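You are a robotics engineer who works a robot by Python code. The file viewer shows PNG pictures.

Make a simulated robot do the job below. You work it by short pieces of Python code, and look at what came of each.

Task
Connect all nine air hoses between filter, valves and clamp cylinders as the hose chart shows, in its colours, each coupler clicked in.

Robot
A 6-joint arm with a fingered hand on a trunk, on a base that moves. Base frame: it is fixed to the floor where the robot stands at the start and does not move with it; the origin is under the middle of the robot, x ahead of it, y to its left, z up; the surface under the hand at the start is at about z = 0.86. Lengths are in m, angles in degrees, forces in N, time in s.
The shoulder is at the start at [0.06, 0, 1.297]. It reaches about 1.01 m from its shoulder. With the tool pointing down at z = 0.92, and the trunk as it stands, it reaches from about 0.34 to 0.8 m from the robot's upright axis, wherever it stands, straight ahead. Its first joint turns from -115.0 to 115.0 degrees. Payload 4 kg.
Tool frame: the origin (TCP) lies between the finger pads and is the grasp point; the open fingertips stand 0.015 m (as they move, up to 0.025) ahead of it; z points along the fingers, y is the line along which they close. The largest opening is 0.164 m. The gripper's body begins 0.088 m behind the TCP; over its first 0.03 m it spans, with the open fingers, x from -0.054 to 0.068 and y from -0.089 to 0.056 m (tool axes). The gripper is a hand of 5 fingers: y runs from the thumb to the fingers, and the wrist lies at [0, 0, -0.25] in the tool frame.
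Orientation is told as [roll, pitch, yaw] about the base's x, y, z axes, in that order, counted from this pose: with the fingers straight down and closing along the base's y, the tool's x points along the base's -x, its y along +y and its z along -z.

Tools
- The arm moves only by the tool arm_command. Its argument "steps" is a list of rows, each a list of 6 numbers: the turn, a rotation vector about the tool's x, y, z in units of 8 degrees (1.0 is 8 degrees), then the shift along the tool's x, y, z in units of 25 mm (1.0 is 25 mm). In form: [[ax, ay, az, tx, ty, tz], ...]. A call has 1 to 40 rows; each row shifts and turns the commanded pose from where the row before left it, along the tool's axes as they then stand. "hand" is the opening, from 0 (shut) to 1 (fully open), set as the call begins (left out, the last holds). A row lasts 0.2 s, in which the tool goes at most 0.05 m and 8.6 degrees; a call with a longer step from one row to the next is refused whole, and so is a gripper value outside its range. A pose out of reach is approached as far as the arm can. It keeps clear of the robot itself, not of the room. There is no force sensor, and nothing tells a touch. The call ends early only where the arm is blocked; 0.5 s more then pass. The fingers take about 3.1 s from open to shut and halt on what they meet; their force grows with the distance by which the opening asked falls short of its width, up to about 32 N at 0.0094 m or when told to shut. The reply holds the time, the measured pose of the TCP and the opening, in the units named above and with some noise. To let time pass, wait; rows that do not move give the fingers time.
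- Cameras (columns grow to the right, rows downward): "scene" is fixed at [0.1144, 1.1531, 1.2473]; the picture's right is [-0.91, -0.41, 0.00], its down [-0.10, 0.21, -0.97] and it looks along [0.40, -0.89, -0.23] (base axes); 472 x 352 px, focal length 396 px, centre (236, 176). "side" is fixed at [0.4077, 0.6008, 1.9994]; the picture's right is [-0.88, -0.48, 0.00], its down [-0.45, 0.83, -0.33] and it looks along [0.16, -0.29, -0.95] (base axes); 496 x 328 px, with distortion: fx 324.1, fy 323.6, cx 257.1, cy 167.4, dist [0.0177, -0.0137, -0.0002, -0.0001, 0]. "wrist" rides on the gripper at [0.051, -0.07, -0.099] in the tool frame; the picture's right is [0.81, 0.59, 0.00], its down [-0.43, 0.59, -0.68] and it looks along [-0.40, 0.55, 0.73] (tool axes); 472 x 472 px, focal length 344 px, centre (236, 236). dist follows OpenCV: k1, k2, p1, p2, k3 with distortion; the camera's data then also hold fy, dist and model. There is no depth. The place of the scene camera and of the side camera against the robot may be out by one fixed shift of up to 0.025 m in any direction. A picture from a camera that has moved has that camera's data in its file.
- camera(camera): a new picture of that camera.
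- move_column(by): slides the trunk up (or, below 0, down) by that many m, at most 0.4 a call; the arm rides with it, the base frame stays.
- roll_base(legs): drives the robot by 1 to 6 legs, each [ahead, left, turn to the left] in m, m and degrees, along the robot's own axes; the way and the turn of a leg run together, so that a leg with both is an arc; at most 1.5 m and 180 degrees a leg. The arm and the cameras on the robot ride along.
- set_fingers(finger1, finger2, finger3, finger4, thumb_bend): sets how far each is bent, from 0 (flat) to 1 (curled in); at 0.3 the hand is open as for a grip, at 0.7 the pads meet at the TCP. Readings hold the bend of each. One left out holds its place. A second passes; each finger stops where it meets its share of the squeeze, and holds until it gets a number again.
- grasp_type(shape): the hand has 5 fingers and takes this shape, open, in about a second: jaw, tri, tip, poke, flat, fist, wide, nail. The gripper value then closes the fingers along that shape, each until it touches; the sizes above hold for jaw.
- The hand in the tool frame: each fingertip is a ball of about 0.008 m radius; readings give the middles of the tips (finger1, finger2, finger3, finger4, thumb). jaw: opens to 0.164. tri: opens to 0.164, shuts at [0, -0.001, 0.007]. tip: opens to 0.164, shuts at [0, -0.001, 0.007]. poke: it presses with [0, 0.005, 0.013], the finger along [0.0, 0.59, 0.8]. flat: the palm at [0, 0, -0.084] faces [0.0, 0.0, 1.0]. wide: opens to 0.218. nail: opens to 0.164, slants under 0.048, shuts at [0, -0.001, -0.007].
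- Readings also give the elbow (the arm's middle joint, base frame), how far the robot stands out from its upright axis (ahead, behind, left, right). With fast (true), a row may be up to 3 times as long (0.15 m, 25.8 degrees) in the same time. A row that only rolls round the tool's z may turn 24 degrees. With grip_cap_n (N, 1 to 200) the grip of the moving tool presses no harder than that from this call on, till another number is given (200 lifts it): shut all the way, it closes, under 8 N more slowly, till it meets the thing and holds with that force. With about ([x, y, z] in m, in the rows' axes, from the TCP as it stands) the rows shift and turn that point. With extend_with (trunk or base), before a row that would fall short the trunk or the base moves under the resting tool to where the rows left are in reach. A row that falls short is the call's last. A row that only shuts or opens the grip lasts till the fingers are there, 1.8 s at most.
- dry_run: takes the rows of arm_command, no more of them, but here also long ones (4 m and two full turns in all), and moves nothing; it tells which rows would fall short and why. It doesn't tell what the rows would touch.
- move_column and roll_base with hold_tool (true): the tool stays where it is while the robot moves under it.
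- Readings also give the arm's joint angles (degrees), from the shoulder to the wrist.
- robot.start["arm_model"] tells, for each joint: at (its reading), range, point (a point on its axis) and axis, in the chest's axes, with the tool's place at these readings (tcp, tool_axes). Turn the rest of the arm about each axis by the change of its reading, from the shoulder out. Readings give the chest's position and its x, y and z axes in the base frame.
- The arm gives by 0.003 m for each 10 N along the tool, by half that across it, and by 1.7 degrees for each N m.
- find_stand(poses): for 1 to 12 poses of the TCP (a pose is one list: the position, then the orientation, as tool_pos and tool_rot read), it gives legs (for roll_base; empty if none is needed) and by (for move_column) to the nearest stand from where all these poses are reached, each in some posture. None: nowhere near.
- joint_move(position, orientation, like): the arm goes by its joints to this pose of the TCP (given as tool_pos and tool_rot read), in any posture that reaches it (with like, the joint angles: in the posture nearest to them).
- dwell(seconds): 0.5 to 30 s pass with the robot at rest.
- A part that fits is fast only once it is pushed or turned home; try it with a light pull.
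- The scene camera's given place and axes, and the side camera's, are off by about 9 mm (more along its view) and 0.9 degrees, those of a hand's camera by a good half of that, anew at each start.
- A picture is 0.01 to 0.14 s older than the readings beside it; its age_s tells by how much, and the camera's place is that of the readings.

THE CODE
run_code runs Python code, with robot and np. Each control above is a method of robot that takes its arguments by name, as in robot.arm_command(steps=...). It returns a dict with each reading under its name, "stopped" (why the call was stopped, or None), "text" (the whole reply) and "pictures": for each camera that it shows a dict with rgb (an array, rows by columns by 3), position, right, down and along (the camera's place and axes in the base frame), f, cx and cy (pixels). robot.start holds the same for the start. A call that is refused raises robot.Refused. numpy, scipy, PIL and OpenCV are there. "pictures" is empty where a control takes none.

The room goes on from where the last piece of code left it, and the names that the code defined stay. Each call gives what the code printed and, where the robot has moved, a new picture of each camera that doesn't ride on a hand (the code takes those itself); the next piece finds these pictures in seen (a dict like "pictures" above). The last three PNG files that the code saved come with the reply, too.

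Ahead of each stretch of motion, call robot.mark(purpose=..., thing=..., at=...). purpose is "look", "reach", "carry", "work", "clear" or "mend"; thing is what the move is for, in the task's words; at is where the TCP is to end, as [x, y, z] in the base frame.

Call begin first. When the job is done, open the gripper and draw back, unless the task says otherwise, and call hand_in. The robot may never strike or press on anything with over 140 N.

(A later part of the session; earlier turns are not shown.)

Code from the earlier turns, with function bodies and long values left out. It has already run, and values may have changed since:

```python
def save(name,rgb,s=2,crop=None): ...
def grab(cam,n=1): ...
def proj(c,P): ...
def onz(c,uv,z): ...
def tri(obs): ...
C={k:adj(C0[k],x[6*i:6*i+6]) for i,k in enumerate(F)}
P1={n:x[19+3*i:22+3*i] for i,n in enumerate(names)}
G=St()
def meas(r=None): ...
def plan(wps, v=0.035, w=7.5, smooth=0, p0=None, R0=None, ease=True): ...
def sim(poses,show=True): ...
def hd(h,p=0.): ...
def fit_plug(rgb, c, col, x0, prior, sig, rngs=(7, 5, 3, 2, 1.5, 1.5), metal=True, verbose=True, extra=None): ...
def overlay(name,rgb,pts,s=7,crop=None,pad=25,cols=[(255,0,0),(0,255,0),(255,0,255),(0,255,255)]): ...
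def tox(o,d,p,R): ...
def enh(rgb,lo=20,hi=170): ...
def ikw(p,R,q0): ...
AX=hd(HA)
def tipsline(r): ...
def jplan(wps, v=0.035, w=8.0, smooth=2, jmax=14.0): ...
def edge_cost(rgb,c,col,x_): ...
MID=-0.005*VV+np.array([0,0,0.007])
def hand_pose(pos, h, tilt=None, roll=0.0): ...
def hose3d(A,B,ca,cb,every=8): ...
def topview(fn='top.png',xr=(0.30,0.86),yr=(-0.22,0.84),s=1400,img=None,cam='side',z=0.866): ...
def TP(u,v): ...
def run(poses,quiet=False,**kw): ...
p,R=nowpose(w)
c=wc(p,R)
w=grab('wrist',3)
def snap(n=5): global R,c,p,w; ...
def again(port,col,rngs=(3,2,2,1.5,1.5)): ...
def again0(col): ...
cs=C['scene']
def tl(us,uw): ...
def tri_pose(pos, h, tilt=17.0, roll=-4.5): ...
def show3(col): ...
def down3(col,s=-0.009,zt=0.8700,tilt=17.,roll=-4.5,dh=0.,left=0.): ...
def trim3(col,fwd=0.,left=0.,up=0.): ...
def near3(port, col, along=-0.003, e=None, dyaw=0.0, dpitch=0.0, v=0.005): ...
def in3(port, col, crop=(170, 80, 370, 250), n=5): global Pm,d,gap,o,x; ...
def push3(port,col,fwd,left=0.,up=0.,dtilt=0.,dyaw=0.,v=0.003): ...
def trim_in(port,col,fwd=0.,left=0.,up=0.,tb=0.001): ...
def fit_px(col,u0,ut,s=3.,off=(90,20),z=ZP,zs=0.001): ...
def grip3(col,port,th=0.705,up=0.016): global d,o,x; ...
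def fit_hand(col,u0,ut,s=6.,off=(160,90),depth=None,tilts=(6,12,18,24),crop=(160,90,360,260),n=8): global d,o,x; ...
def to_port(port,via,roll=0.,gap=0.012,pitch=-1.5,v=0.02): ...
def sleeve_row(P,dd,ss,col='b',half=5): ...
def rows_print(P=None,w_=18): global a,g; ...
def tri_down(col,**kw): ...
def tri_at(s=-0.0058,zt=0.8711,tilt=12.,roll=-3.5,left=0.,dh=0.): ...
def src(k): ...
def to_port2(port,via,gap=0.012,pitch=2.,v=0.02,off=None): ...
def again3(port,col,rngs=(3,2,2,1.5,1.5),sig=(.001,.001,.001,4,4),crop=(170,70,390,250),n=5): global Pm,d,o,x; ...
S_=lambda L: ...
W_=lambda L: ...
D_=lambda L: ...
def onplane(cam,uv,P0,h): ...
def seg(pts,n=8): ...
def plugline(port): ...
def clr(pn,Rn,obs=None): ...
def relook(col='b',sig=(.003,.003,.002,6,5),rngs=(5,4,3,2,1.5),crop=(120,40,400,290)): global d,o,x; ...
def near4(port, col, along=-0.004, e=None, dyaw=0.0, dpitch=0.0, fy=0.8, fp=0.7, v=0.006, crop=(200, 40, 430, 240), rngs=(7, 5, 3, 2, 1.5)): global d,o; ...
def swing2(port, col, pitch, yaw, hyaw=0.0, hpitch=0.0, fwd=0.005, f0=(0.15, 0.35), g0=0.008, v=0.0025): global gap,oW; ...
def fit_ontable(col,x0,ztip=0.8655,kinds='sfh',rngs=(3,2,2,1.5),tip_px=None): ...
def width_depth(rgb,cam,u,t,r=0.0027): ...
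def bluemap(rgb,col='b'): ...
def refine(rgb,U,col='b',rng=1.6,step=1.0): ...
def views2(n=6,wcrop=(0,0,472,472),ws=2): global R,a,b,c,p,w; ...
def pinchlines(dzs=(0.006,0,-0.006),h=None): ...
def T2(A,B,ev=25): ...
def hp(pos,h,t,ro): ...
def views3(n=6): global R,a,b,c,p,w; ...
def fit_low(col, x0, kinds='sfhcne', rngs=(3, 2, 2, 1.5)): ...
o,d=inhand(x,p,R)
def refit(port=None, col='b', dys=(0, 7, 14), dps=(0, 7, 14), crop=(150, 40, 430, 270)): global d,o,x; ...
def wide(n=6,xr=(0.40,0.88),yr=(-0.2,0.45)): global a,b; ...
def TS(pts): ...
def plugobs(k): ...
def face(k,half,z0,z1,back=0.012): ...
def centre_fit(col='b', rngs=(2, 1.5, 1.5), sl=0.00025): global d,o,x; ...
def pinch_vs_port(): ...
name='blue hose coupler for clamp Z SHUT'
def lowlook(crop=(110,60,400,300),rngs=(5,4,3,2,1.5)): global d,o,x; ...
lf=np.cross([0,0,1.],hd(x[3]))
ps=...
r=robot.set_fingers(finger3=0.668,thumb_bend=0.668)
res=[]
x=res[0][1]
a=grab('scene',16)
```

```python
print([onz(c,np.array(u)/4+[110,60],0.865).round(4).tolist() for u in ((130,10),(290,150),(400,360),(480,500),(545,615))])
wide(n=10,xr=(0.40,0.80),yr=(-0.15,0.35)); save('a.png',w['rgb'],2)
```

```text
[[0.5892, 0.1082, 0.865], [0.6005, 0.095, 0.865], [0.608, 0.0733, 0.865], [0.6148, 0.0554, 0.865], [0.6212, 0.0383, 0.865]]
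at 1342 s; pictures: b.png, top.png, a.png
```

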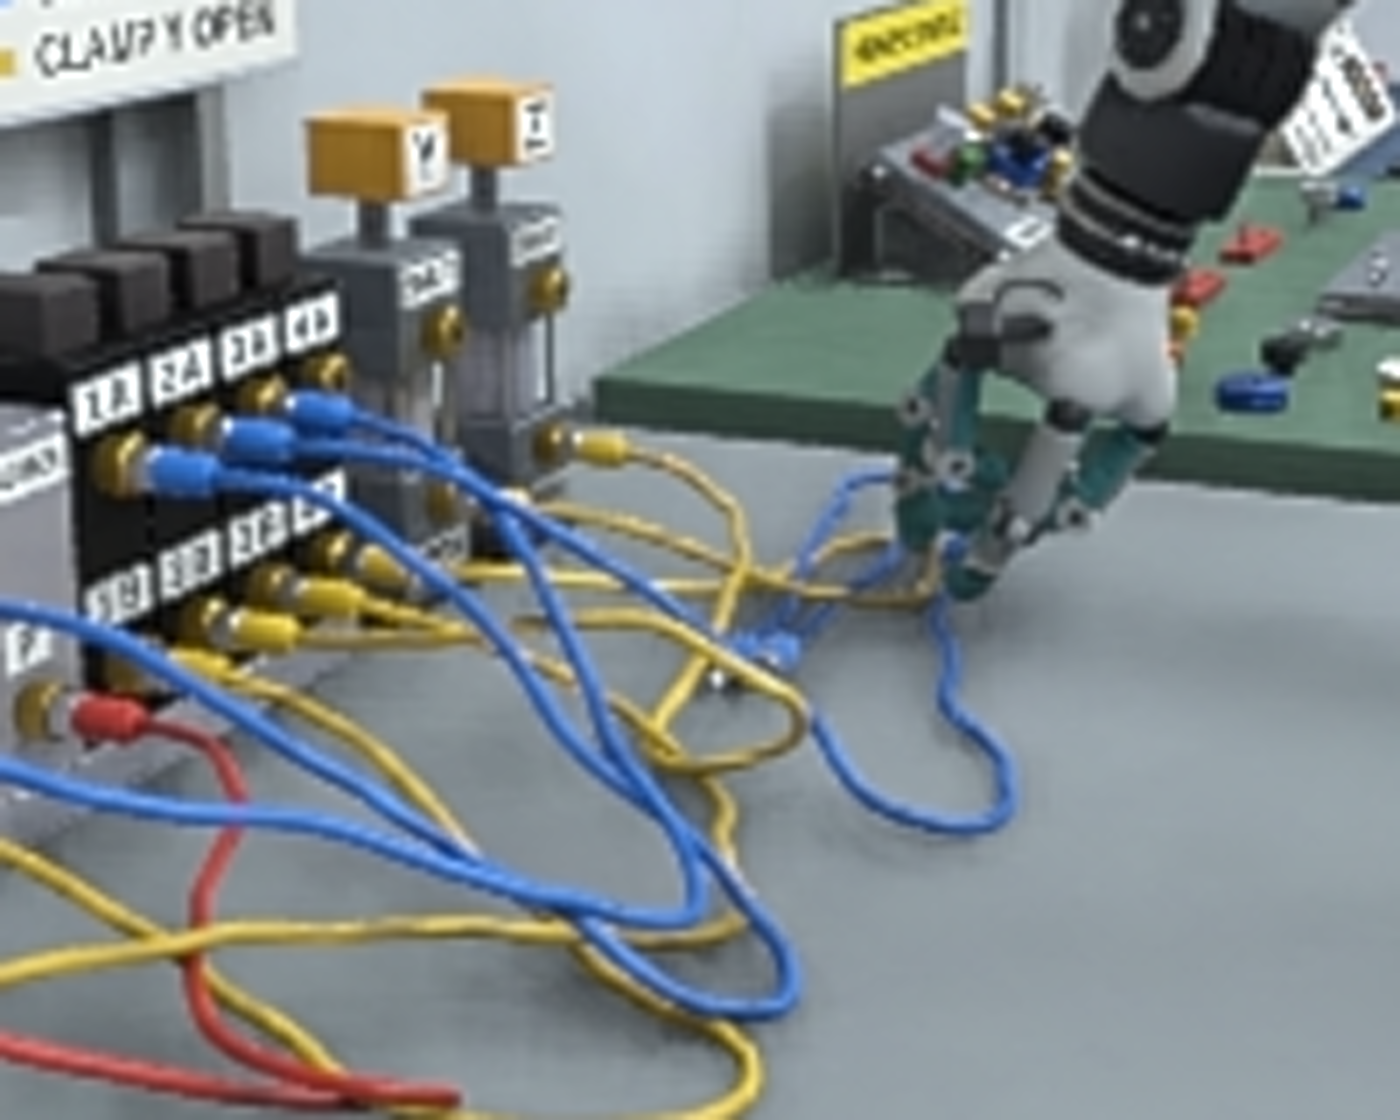

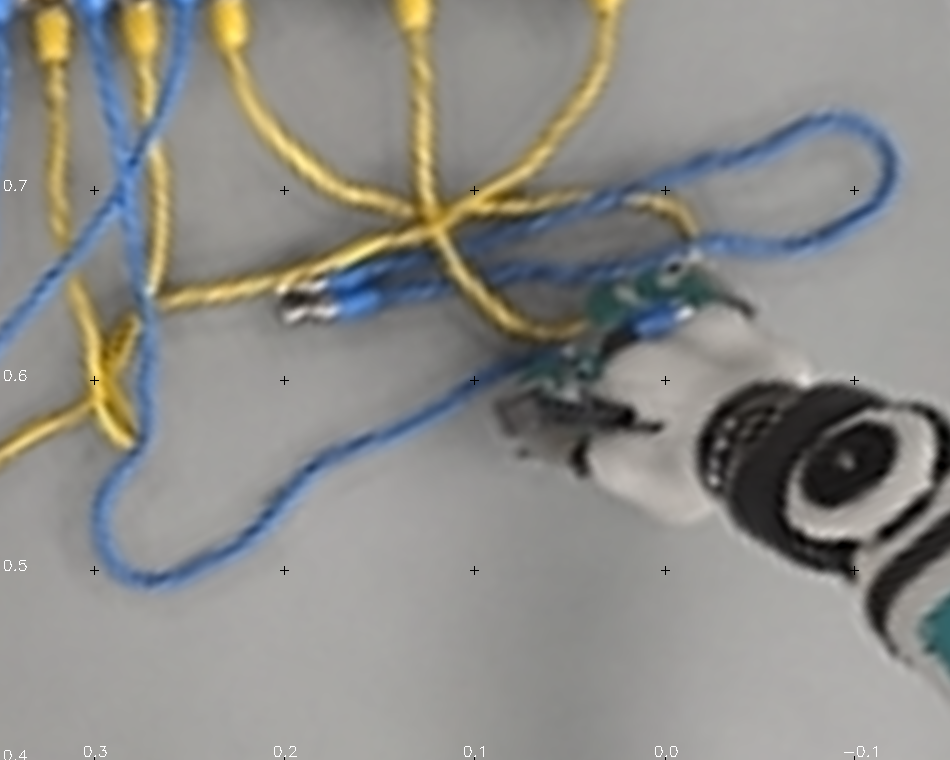

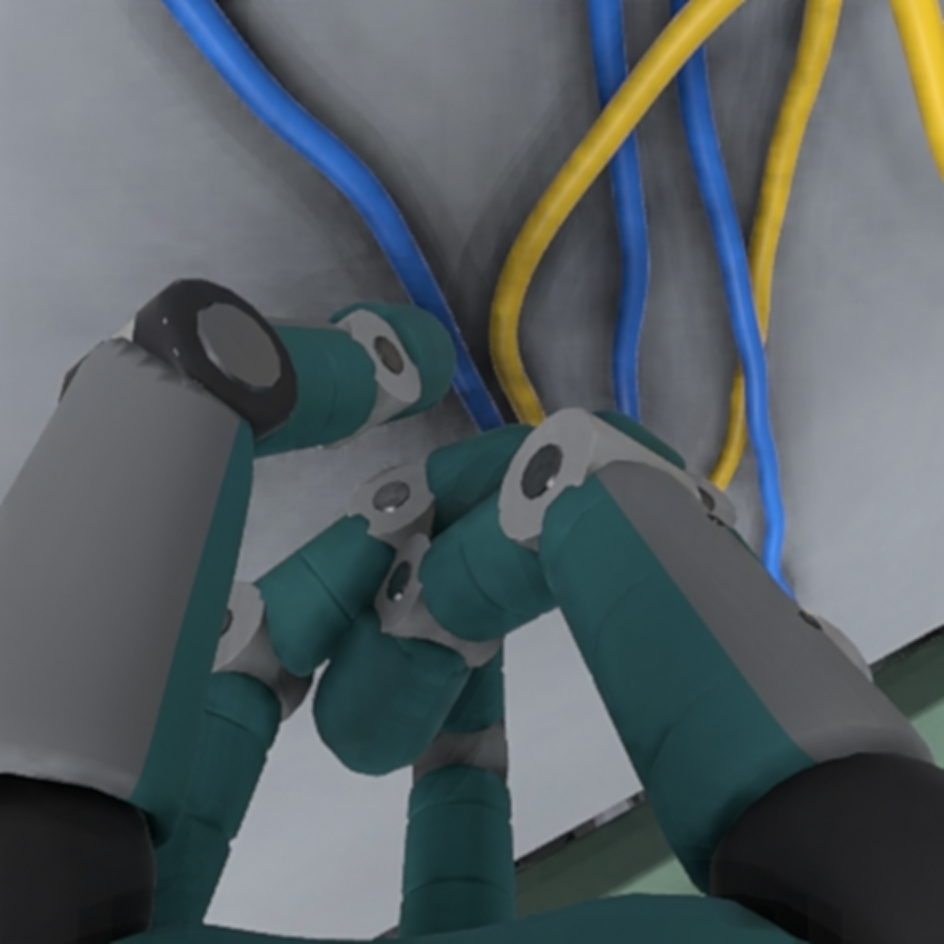

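```python
g0=tri([(cs,np.array([333,565])/6+[130,90]),(C['side'],np.array([283,45])/7+[200,40])]); g1=tri([(cs,np.array([1112,637])/6+[130,90]),(C['side'],np.array([1103,328])/7+[200,40])]); print(g0.round(3),g1.round(3))
OBS4={'green':(np.array([g0+(g1-g0)*t_+[0,-u,-v_] for t_ in np.linspace(0,1,100) for u,v_ in ((0,0),(0,0.01),(0.01,0),(0.02,0),(0.04,0))]),0.)}
sd=grab('side',12)['rgb']; sc_=grab('scene',12)['rgb']
Bs=refine(sd,proj(C['side'],np.array([np.r_[TP(*u),0.866] for u in ((660,183),(745,158),(790,130),(825,117),(865,128),(890,160),(890,195),(860,222),(800,245),(740,243))])))
print(np.array([onz(C['side'],u,0.874) for u in Bs[::4]]).round(4)[:,:2].tolist())
for pos,h_,t_,ro in (((0.712,-0.118,0.87),5,18,-5),((0.712,-0.118,0.87),5,18,0),((0.728,-0.108,0.87),45,14,-5)): print(clr(*hp(pos,h_,t_,ro),OBS4))
```

```text
[ 0.941 -0.177  0.878] [ 0.433 -0.23   0.879]
[[0.7037, 0.0072], [0.7087, -0.0098], [0.7138, -0.027], [0.7171, -0.0448], [0.7254, -0.061], [0.7328, -0.0768], [0.7325, -0.0935], [0.7241, -0.1077], [0.7093, -0.1141], [0.6941, -0.1096], [0.6824, -0.0967], [0.6729, -0.0811], [0.6683, -0.0633], [0.6684, -0.0455]]
{'green': (38, 'f3')}
{'green': (33, 'f3')}
{'green': (43, 'f3')}
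at 1342 s; pictures: none, as the robot has not moved
```

```python
name='blue hose for valve 4A and clamp Y SHUT'
robot.mark(purpose='reach',thing=name,at=[0.714,-0.113,0.877])
VW=[(w['rgb'].copy(),dict(c))]
ps=jplan([(G.p+[0,0,0.025],G.R,0.015,'L'),hp((0.68,-0.06,0.925),16,22,0),hp((0.713,-0.113,0.905),16,20,0)+(0.015,'L')],v=0.03,smooth=1.5)
r=run(ps); tipsline(r); snap(6); VW.append((w['rgb'].copy(),dict(c))); save('a.png',w['rgb'],2)
a=grab('scene',16); save('b.png',a['rgb'],20,(205,180,260,220)); b=grab('side',10); topview('top.png',xr=(0.45,0.80),yr=(-0.2,0.3),s=2400,img=b['rgb']);
```

```text
rows 13 qmin [ 4. 29. 78. 18. 15. 26.] qmax [ 18.  47. 114.  28.  39.  31.]  zmin 0.893 zmax 0.931
t 1344.8 stopped None pos [0.7154, -0.1135, 0.9112] err mm [ 1.9 -0.5 -1.4] deg [ 0.3 -0.3  0.2] q [18.6, 46.9, 0.0, 78.5, 18.6, 39.2, 24.5]
t 1344.8 bend [1.0, 0.6, 0.66, 0.84, 0.66] f2 [17.3 22.6  7.1] f3 [-9.8 12.7  7.5] th [ -0.1 -15.5   5.7] f3-th 29.9
at 1345 s; pictures: scene, side, a.png, b.png, top.png
```

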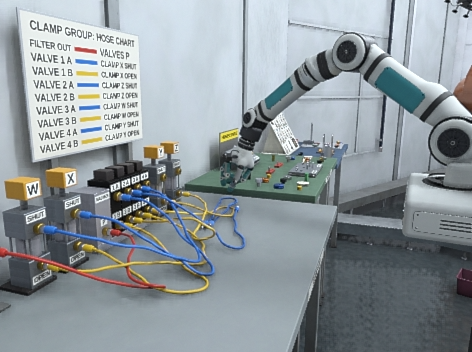

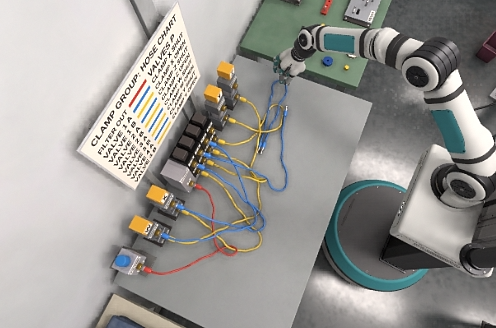

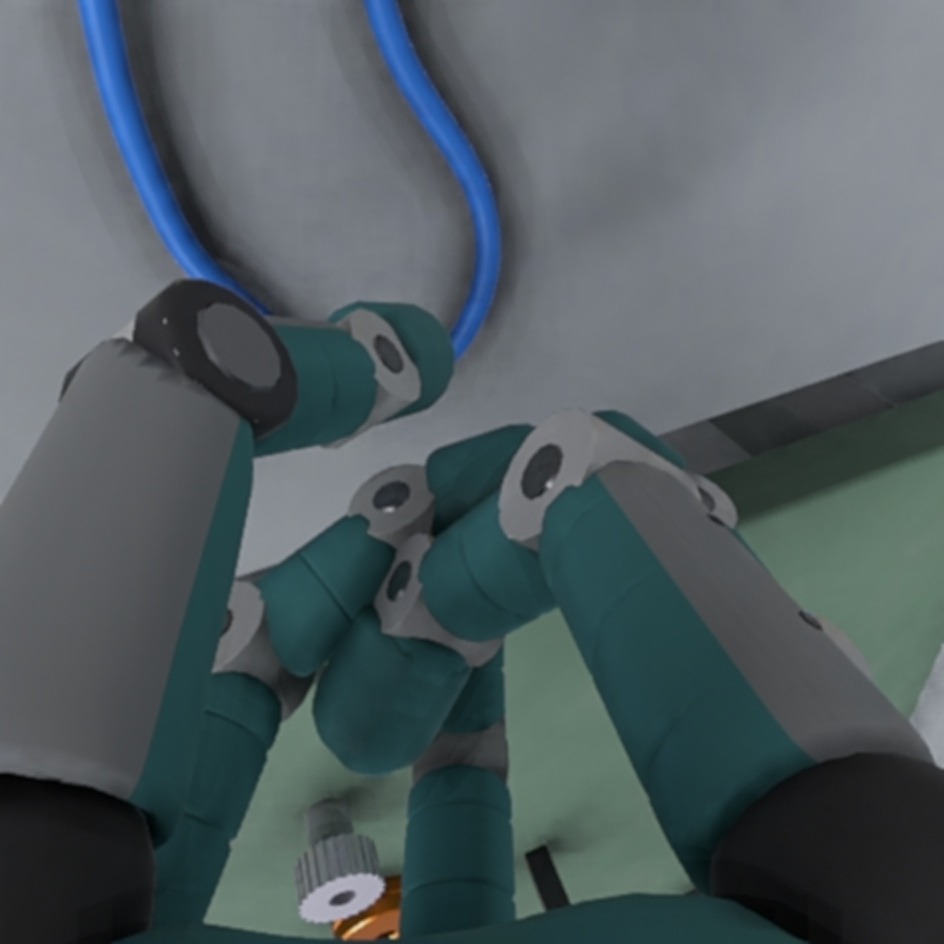

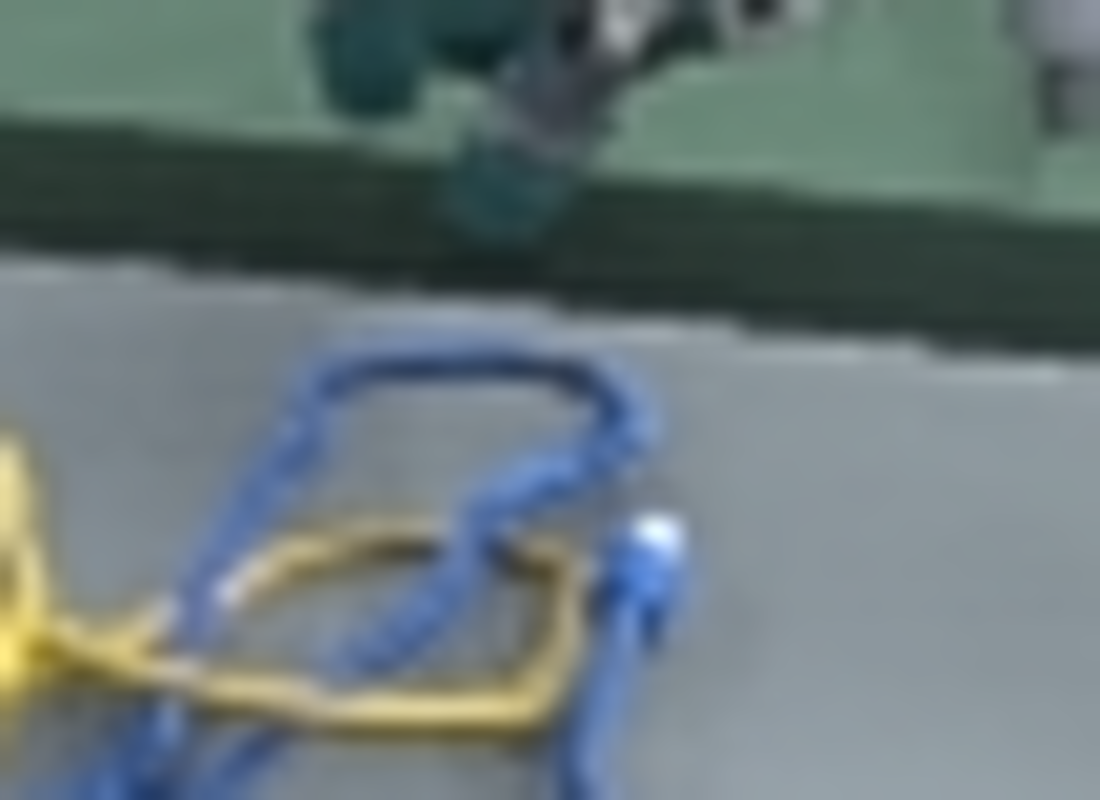

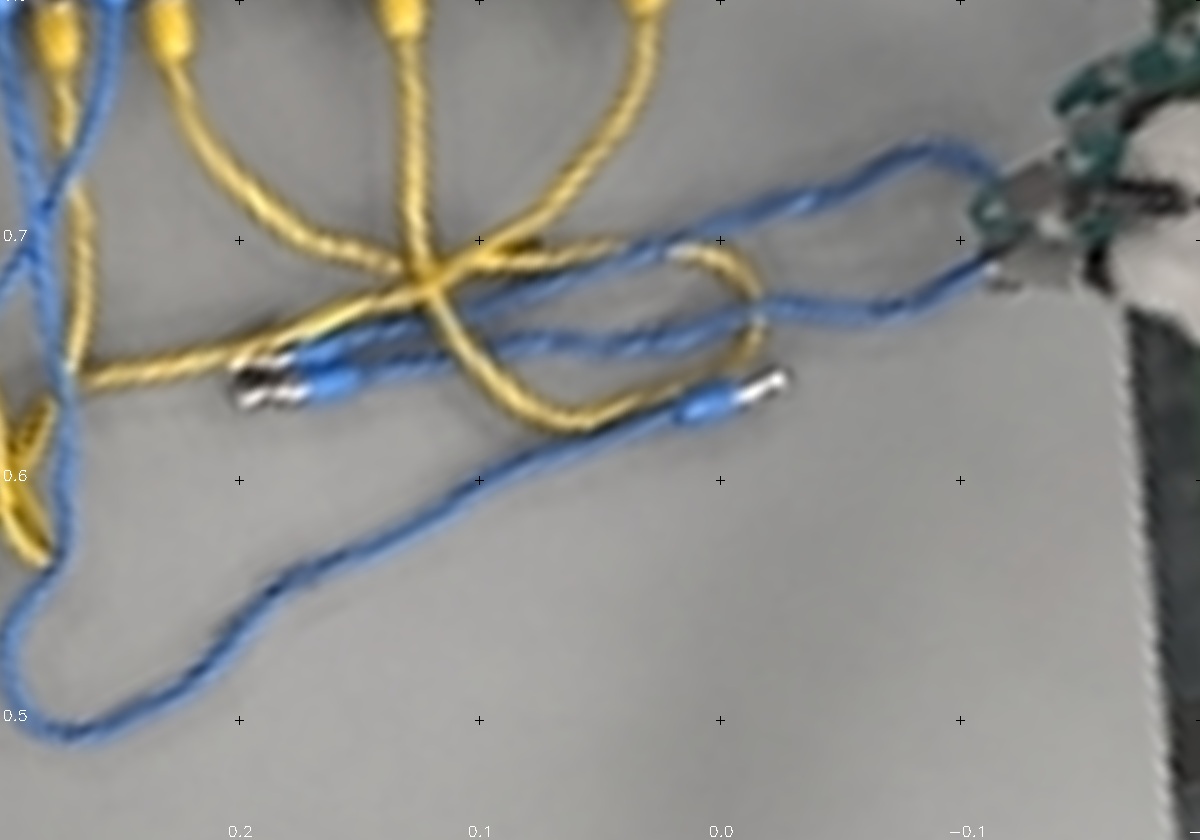

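```python
Wb=refine(w['rgb'],np.array([(382,10),(405,70),(445,130),(478,190),(490,250),(480,310),(460,350)])/2,rng=7,step=2)
Sb=refine(a['rgb'],np.array([(200,600),(235,535),(280,460),(315,400),(360,370),(450,358),(530,360)])/20+[205,180],step=0.5)
print(hose3d(Wb,Sb,c,cs,every=70).round(4))
Wf=refine(w['rgb'],np.array([(98,10),(115,90),(145,170),(185,245),(215,277)])/2,rng=7,step=2)
Sf=refine(a['rgb'],np.array([(440,590),(470,540),(520,490),(590,460),(632,425),(605,385),(560,365)])/20+[205,180],step=0.5)
print(hose3d(Wf,Sf,c,cs,every=70).round(4))
print(hose3d(Wb,Bs,c,C['side'],every=70).round(4))
Yu=refine(a['rgb'],np.array([(230,595),(300,555),(400,535),(440,538)])/20+[205,180],col='y',step=1); Yt=refine(b['rgb'],proj(C['side'],np.array([np.r_[TP(*u),0.866] for u in ((680,252),(715,258),(745,280),(755,300))])),col='y',step=0.5); print(hose3d(Yu,Yt,cs,C['side'],every=15).round(4))
```

```text
[[ 0.7164 -0.0459  0.8751  0.0005]
 [ 0.7187 -0.0509  0.8735  0.001 ]
 [ 0.7214 -0.0562  0.8718  0.0011]
 [ 0.7247 -0.0619  0.87    0.0003]
 [ 0.7283 -0.0681  0.868   0.0006]
 [ 0.7322 -0.0748  0.8659  0.0014]
 [ 0.736  -0.0824  0.8635  0.0015]
 [ 0.7395 -0.0908  0.8607  0.    ]
 [ 0.7384 -0.098   0.8637  0.0001]
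 [ 0.7359 -0.1058  0.8646  0.0001]
 [ 0.7318 -0.1135  0.8643  0.    ]]
[[ 0.6702 -0.0435  0.8686  0.0002]
 [ 0.6698 -0.0482  0.8684  0.0002]
 [ 0.6693 -0.0532  0.8682  0.0002]
 [ 0.6693 -0.0583  0.8682  0.0001]
 [ 0.6696 -0.0637  0.8684  0.0001]
 [ 0.6701 -0.0692  0.8689  0.0002]
 [ 0.6709 -0.0749  0.8692  0.    ]
 [ 0.6728 -0.081   0.8676  0.0017]
 [ 0.6754 -0.0873  0.8657  0.0023]]
[[ 0.7181 -0.0463  0.8668  0.0001]
 [ 0.7202 -0.0517  0.8648  0.    ]
 [ 0.7227 -0.0573  0.8643  0.0001]
 [ 0.7257 -0.0626  0.8655  0.0001]
 [ 0.7292 -0.0684  0.8658  0.    ]
 [ 0.7318 -0.0738  0.8691  0.0001]
 [ 0.734  -0.0799  0.8716  0.    ]
 [ 0.7211 -0.0741  0.9123  0.0003]
 [ 0.7263 -0.0857  0.8953  0.0017]
 [ 0.7365 -0.1075  0.8595  0.0021]
 [ 0.7554 -0.15    0.7882  0.0002]]
[[ 0.6955  0.014   0.8559  0.0066]
 [ 0.6931  0.008   0.864   0.    ]
 [ 0.6879 -0.0074  0.8642  0.0004]]
at 1345 s; pictures: none, as the robot has not moved
```

```python
for t_,ro in ((10,-5),(15,-8),(20,-5),(20,0)):
    q,e=ikw(*hp((0.669,-0.06,0.869),90,t_,ro),np.array([15,50,0,70,15,55,-30.])); print(t_,ro,q.round(0))
robot.mark(purpose='reach',thing=name,at=[0.669,-0.06,0.877])
ps=jplan([hp((0.669,-0.058,0.892),90,16,-4)],v=0.02,smooth=1)
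r=run(ps); tipsline(r); snap(6); VW.append((w['rgb'].copy(),dict(c))); save('a.png',w['rgb'],2)
Pf=np.array([onz(VW[1][1],u,0.868) for u in Wf]); Pb=np.array([onz(VW[1][1],u,0.868) for u in Wb])
overlay('b.png',w['rgb'],[proj(c,Pf[::2]),proj(c,Pb[::2])],s=3,crop=(40,60,440,400))
```

```text
10 -5 [ 15.  50.   0.  77.  14.  52. -42.]
15 -8 [ 17.  50.   0.  78.  22.  51. -50.]
20 -5 [ 18.  53.   0.  73.  24.  58. -51.]
20 0 [ 18.  57.   0.  66.  21.  65. -46.]
rows 11 qmin [ 17.  47.  73.  18.  40. -46.] qmax [18. 50. 78. 19. 58. 22.]  zmin 0.900 zmax 0.911
t 1347.4 stopped None pos [0.6676, -0.0587, 0.8983] err mm [-1.  -1.7 -1.3] deg [ 0.2 -0.2  0.3] q [17.1, 50.2, 0.0, 73.7, 19.7, 58.5, -46.6]
t 1347.4 bend [1.0, 0.6, 0.66, 0.84, 0.66] f2 [17.3 22.6  7.1] f3 [-9.8 12.7  7.5] th [ -0.1 -15.5   5.7] f3-th 29.9
b.png crop (40, 60, 440, 400) s 3
at 1347 s; pictures: scene, side, a.png, b.png
```

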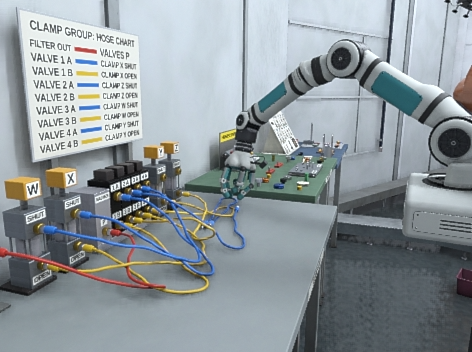

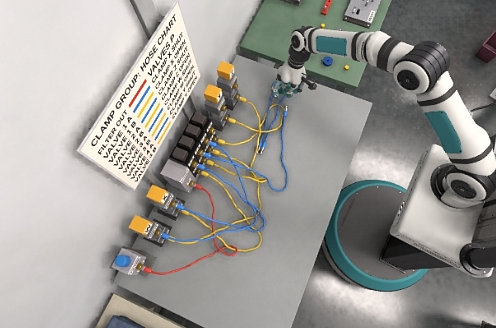

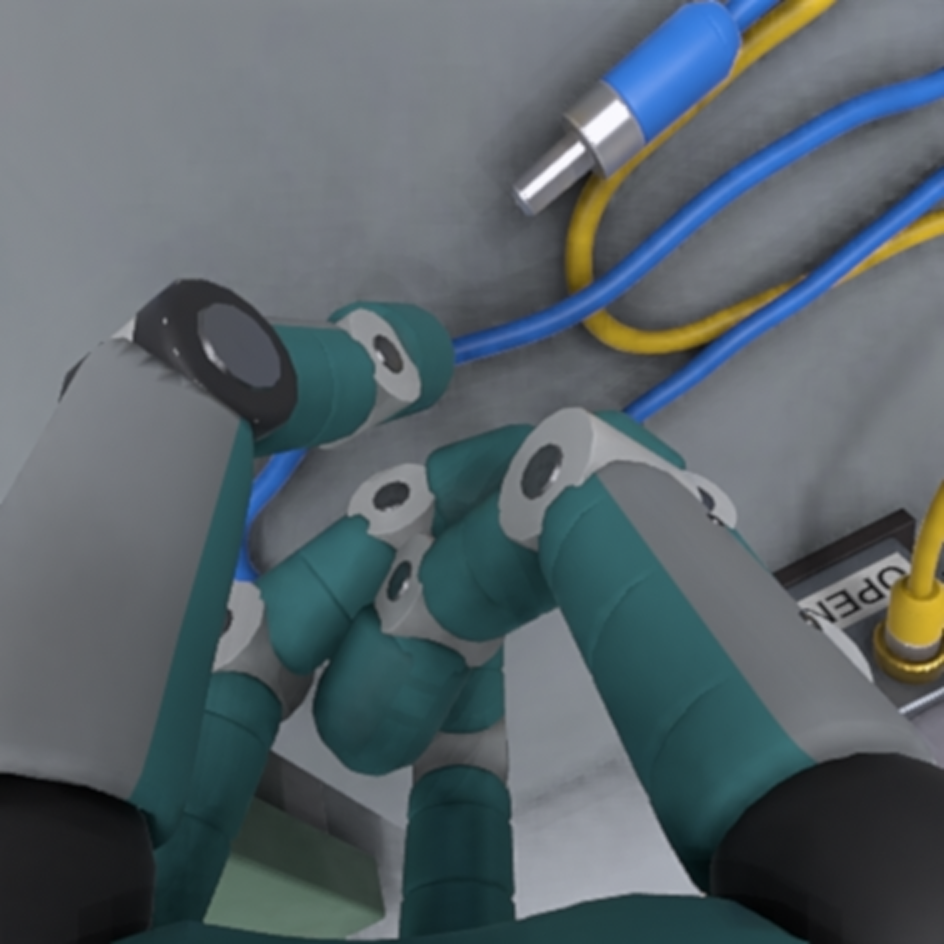

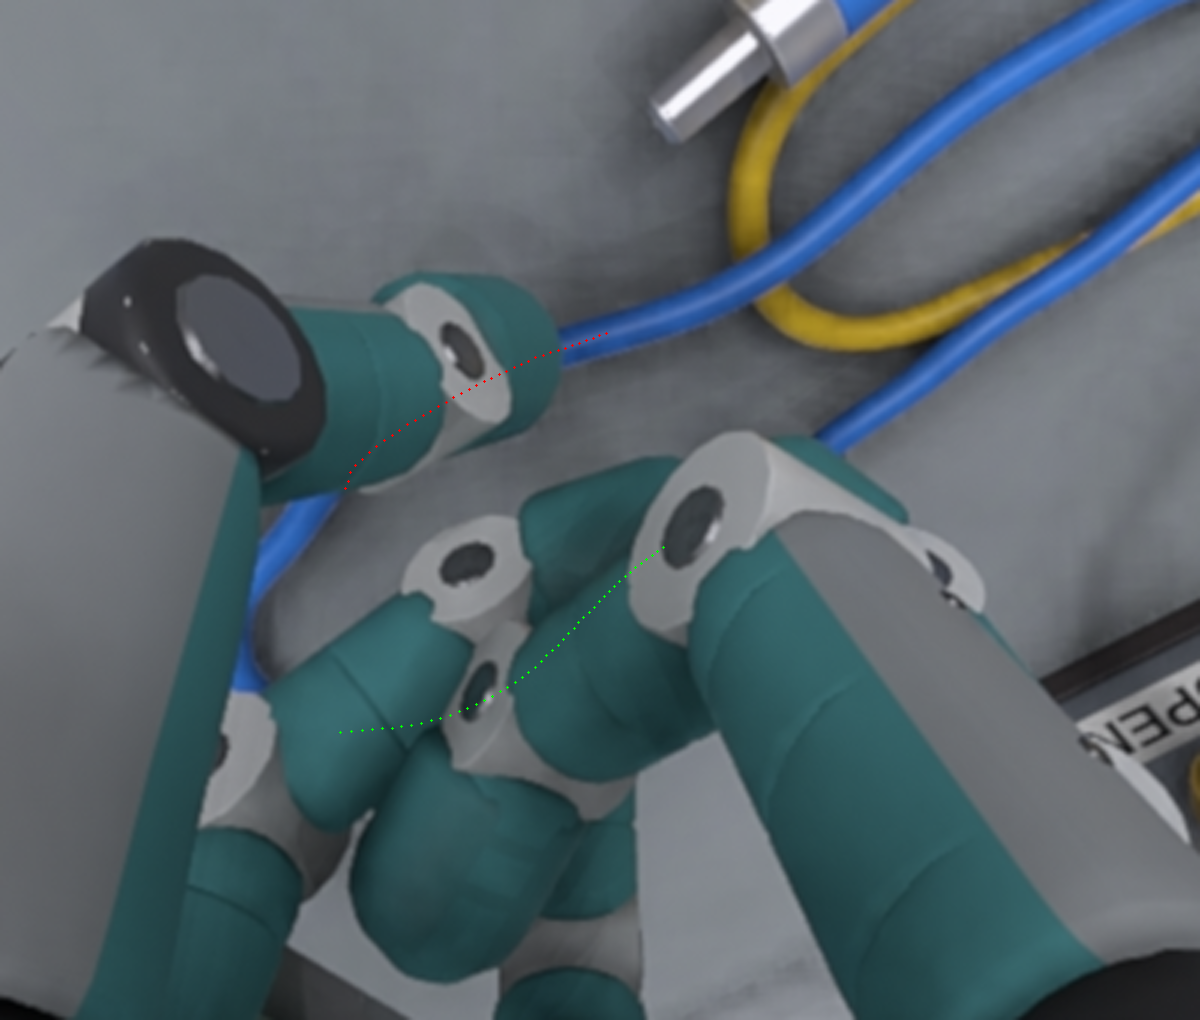

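```python
Wn=refine(w['rgb'],np.array([(460,350),(520,333),(575,310),(625,275),(680,228)])/2,rng=6,step=3); Pn=np.array([onz(c,u,0.869) for u in Wn]); print(Pn[::4].round(4).tolist())
print([onz(c,np.array(u)/2,0.8645).round(4).tolist() for u in ((590,205),(578,255),(590,315),(625,338),(680,340))], onz(c,np.array([522,202])/2,0.868).round(4))
i=np.argmin(np.abs(Pn[:,1]+0.034)); Mg=Pn[i].copy(); Mg[2]=0.8692; tg=Pn[i+3]-Pn[i-3]; hg=np.degrees(np.arctan2(tg[1],tg[0])); print(Mg,hg)
pg,Rg=hand_pose(Mg,hg,16,0); pg=pg-np.array([0.0005,-0.001,0.0012])
r=run(plan([(pg+[0,0,0.010],Rg,0.009),(pg,Rg,0.004)],smooth=1)); tipsline(r)
snap(5); tp=p+np.array(G.last['fingertips'])@R.T; print('pinch',(p+R@MID).round(4),tp[[1,2,4]].round(4))
overlay('a.png',enh(w['rgb'],5,170),[proj(c,Pn),proj(c,tp[[2,4]]),proj(c,p+R@MID)],s=4,crop=(110,70,390,300))
```

```text
[[0.669, -0.0493, 0.869], [0.6699, -0.044, 0.869], [0.6706, -0.0386, 0.869], [0.6713, -0.0331, 0.869], [0.6715, -0.0277, 0.869], [0.6711, -0.0223, 0.869], [0.6705, -0.017, 0.869], [0.6694, -0.0119, 0.869], [0.6675, -0.0072, 0.869], [0.6657, -0.0026, 0.869], [0.6639, 0.002, 0.869]]
[[0.6515, -0.0126, 0.8645], [0.6613, -0.0172, 0.8645], [0.6774, -0.0172, 0.8645], [0.688, -0.0097, 0.8645], [0.6957, 0.0046, 0.8645]] [ 0.6433 -0.0274  0.868 ]
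[ 0.6711263  -0.03448259  0.8692    ] 84.106059563372
t 1349.2 stopped None pos [0.6718, -0.0355, 0.877] err mm [ 0.9 -3.   1.4] deg [ 0.3 -0.3 -0.2] q [14.8, 52.9, 0.0, 72.2, 19.2, 58.6, -37.3]
t 1349.2 bend [1.0, 0.6, 0.66, 0.84, 0.66] f2 [17.3 22.6  7.1] f3 [-8.5 13.2  6.3] th [ -0.2 -15.2   5.6] f3-th 29.6
pinch [ 0.6711 -0.0346  0.8697] [[ 0.6899 -0.0109  0.8771]
 [ 0.6862 -0.0373  0.8701]
 [ 0.6567 -0.0352  0.8705]]
a.png crop (110, 70, 390, 300) s 4
at 1349 s; pictures: scene, side, a.png
```

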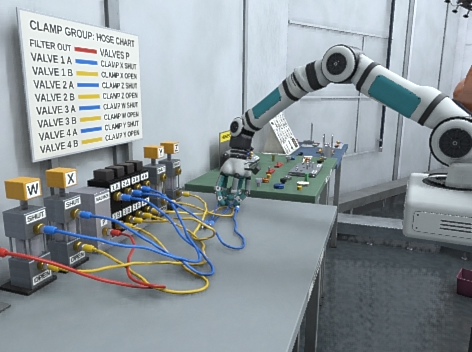

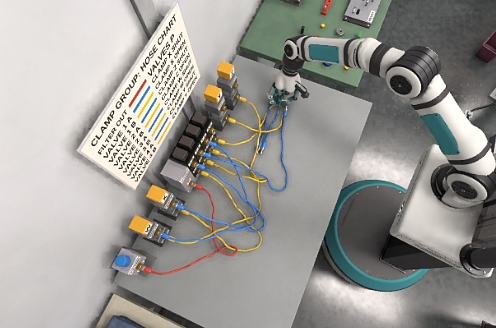

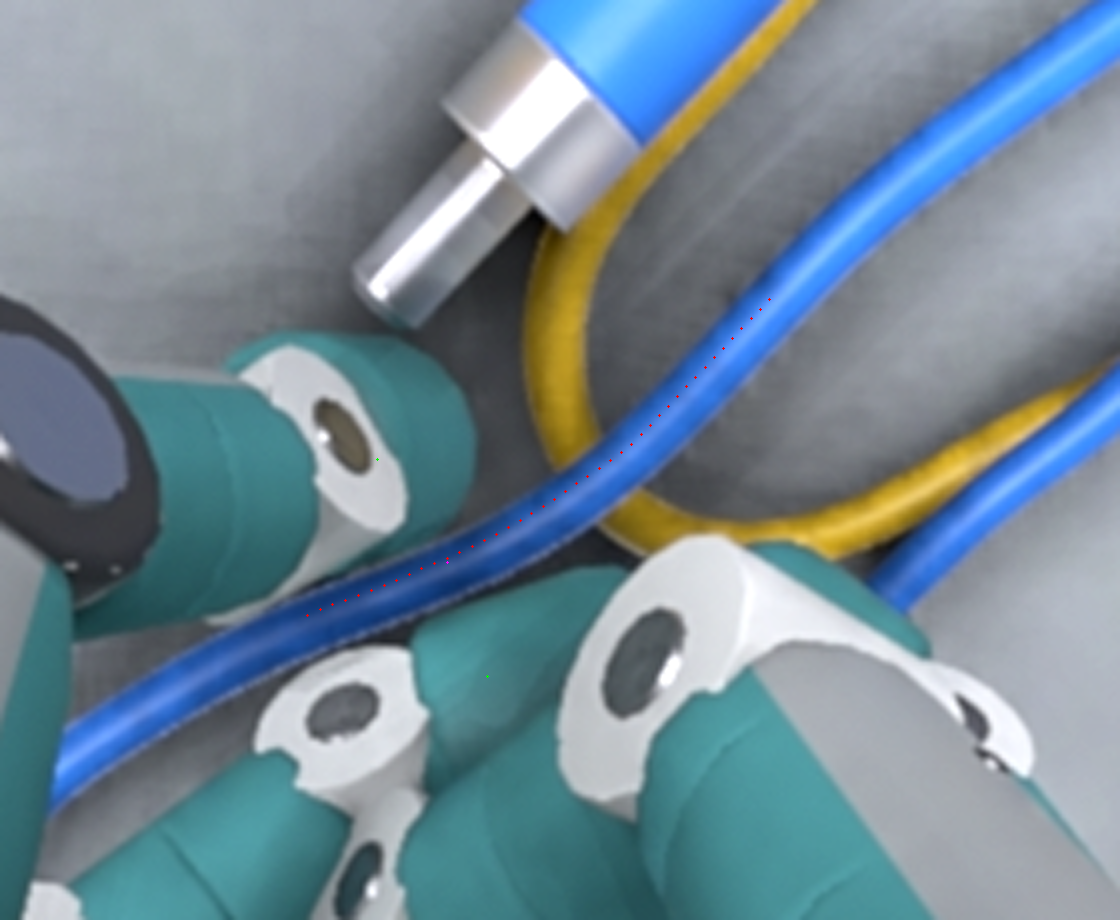

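```python
r=robot.set_fingers(finger3=0.718,thumb_bend=0.707); G.last=r; tipsline(r); snap(4); save('c.png',enh(w['rgb'],5,170),4,(110,70,390,300))
robot.mark(purpose='carry',thing=name,at=[0.506,0.088,0.88])
ps=plan([(*hp((0.672,-0.040,0.886),84,15,0),0.008),hp((0.676,-0.095,0.925),86,8,-6),hp((0.678,-0.15,0.975),88,0,-14)],v=0.02,w=5,smooth=1); Q,e=sim(ps)
r=run(ps); tipsline(r)
def views4(n=6,yr=(-0.3,0.35)):
    global a,b
    snap(3); save('a.png',w['rgb'],2); a=grab('scene',n); save('b.png',a['rgb'],8,(150,100,320,250)); b=grab('side',n); topview('top.png',xr=(0.36,0.88),yr=yr,s=2000,img=b['rgb'])
views4()
```

```text
t 1350.2 bend [1.0, 0.6, 0.68, 0.84, 0.76] f2 [17.3 22.6  7.1] f3 [-6.2  7.9  8.3] th [ 0.4 -9.1  8.8] f3-th 18.2
rows 11 min [ 14.  39.   0.  71.   5.  48. -38.] max [ 19.  53.   0.  79.  18.  60. -35.] end [ 19.  39.   0.  79.   5.  48. -38.] err 0.0 maxstep 2.0
t 1353.3 stopped None pos [0.6764, -0.1483, 0.9811] err mm [-0.2 -1.5 -0.7] deg [ 0.2 -0.1  0. ] q [19.7, 39.2, 0.0, 80.0, 6.2, 47.4, -39.2]
t 1353.3 bend [1.0, 0.6, 0.68, 0.84, 0.76] f2 [17.3 22.6  7.1] f3 [-6.2  7.9  8.3] th [  0.5 -10.2   9.4] f3-th 19.3
at 1353 s; pictures: scene, side, a.png, b.png, top.png
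```

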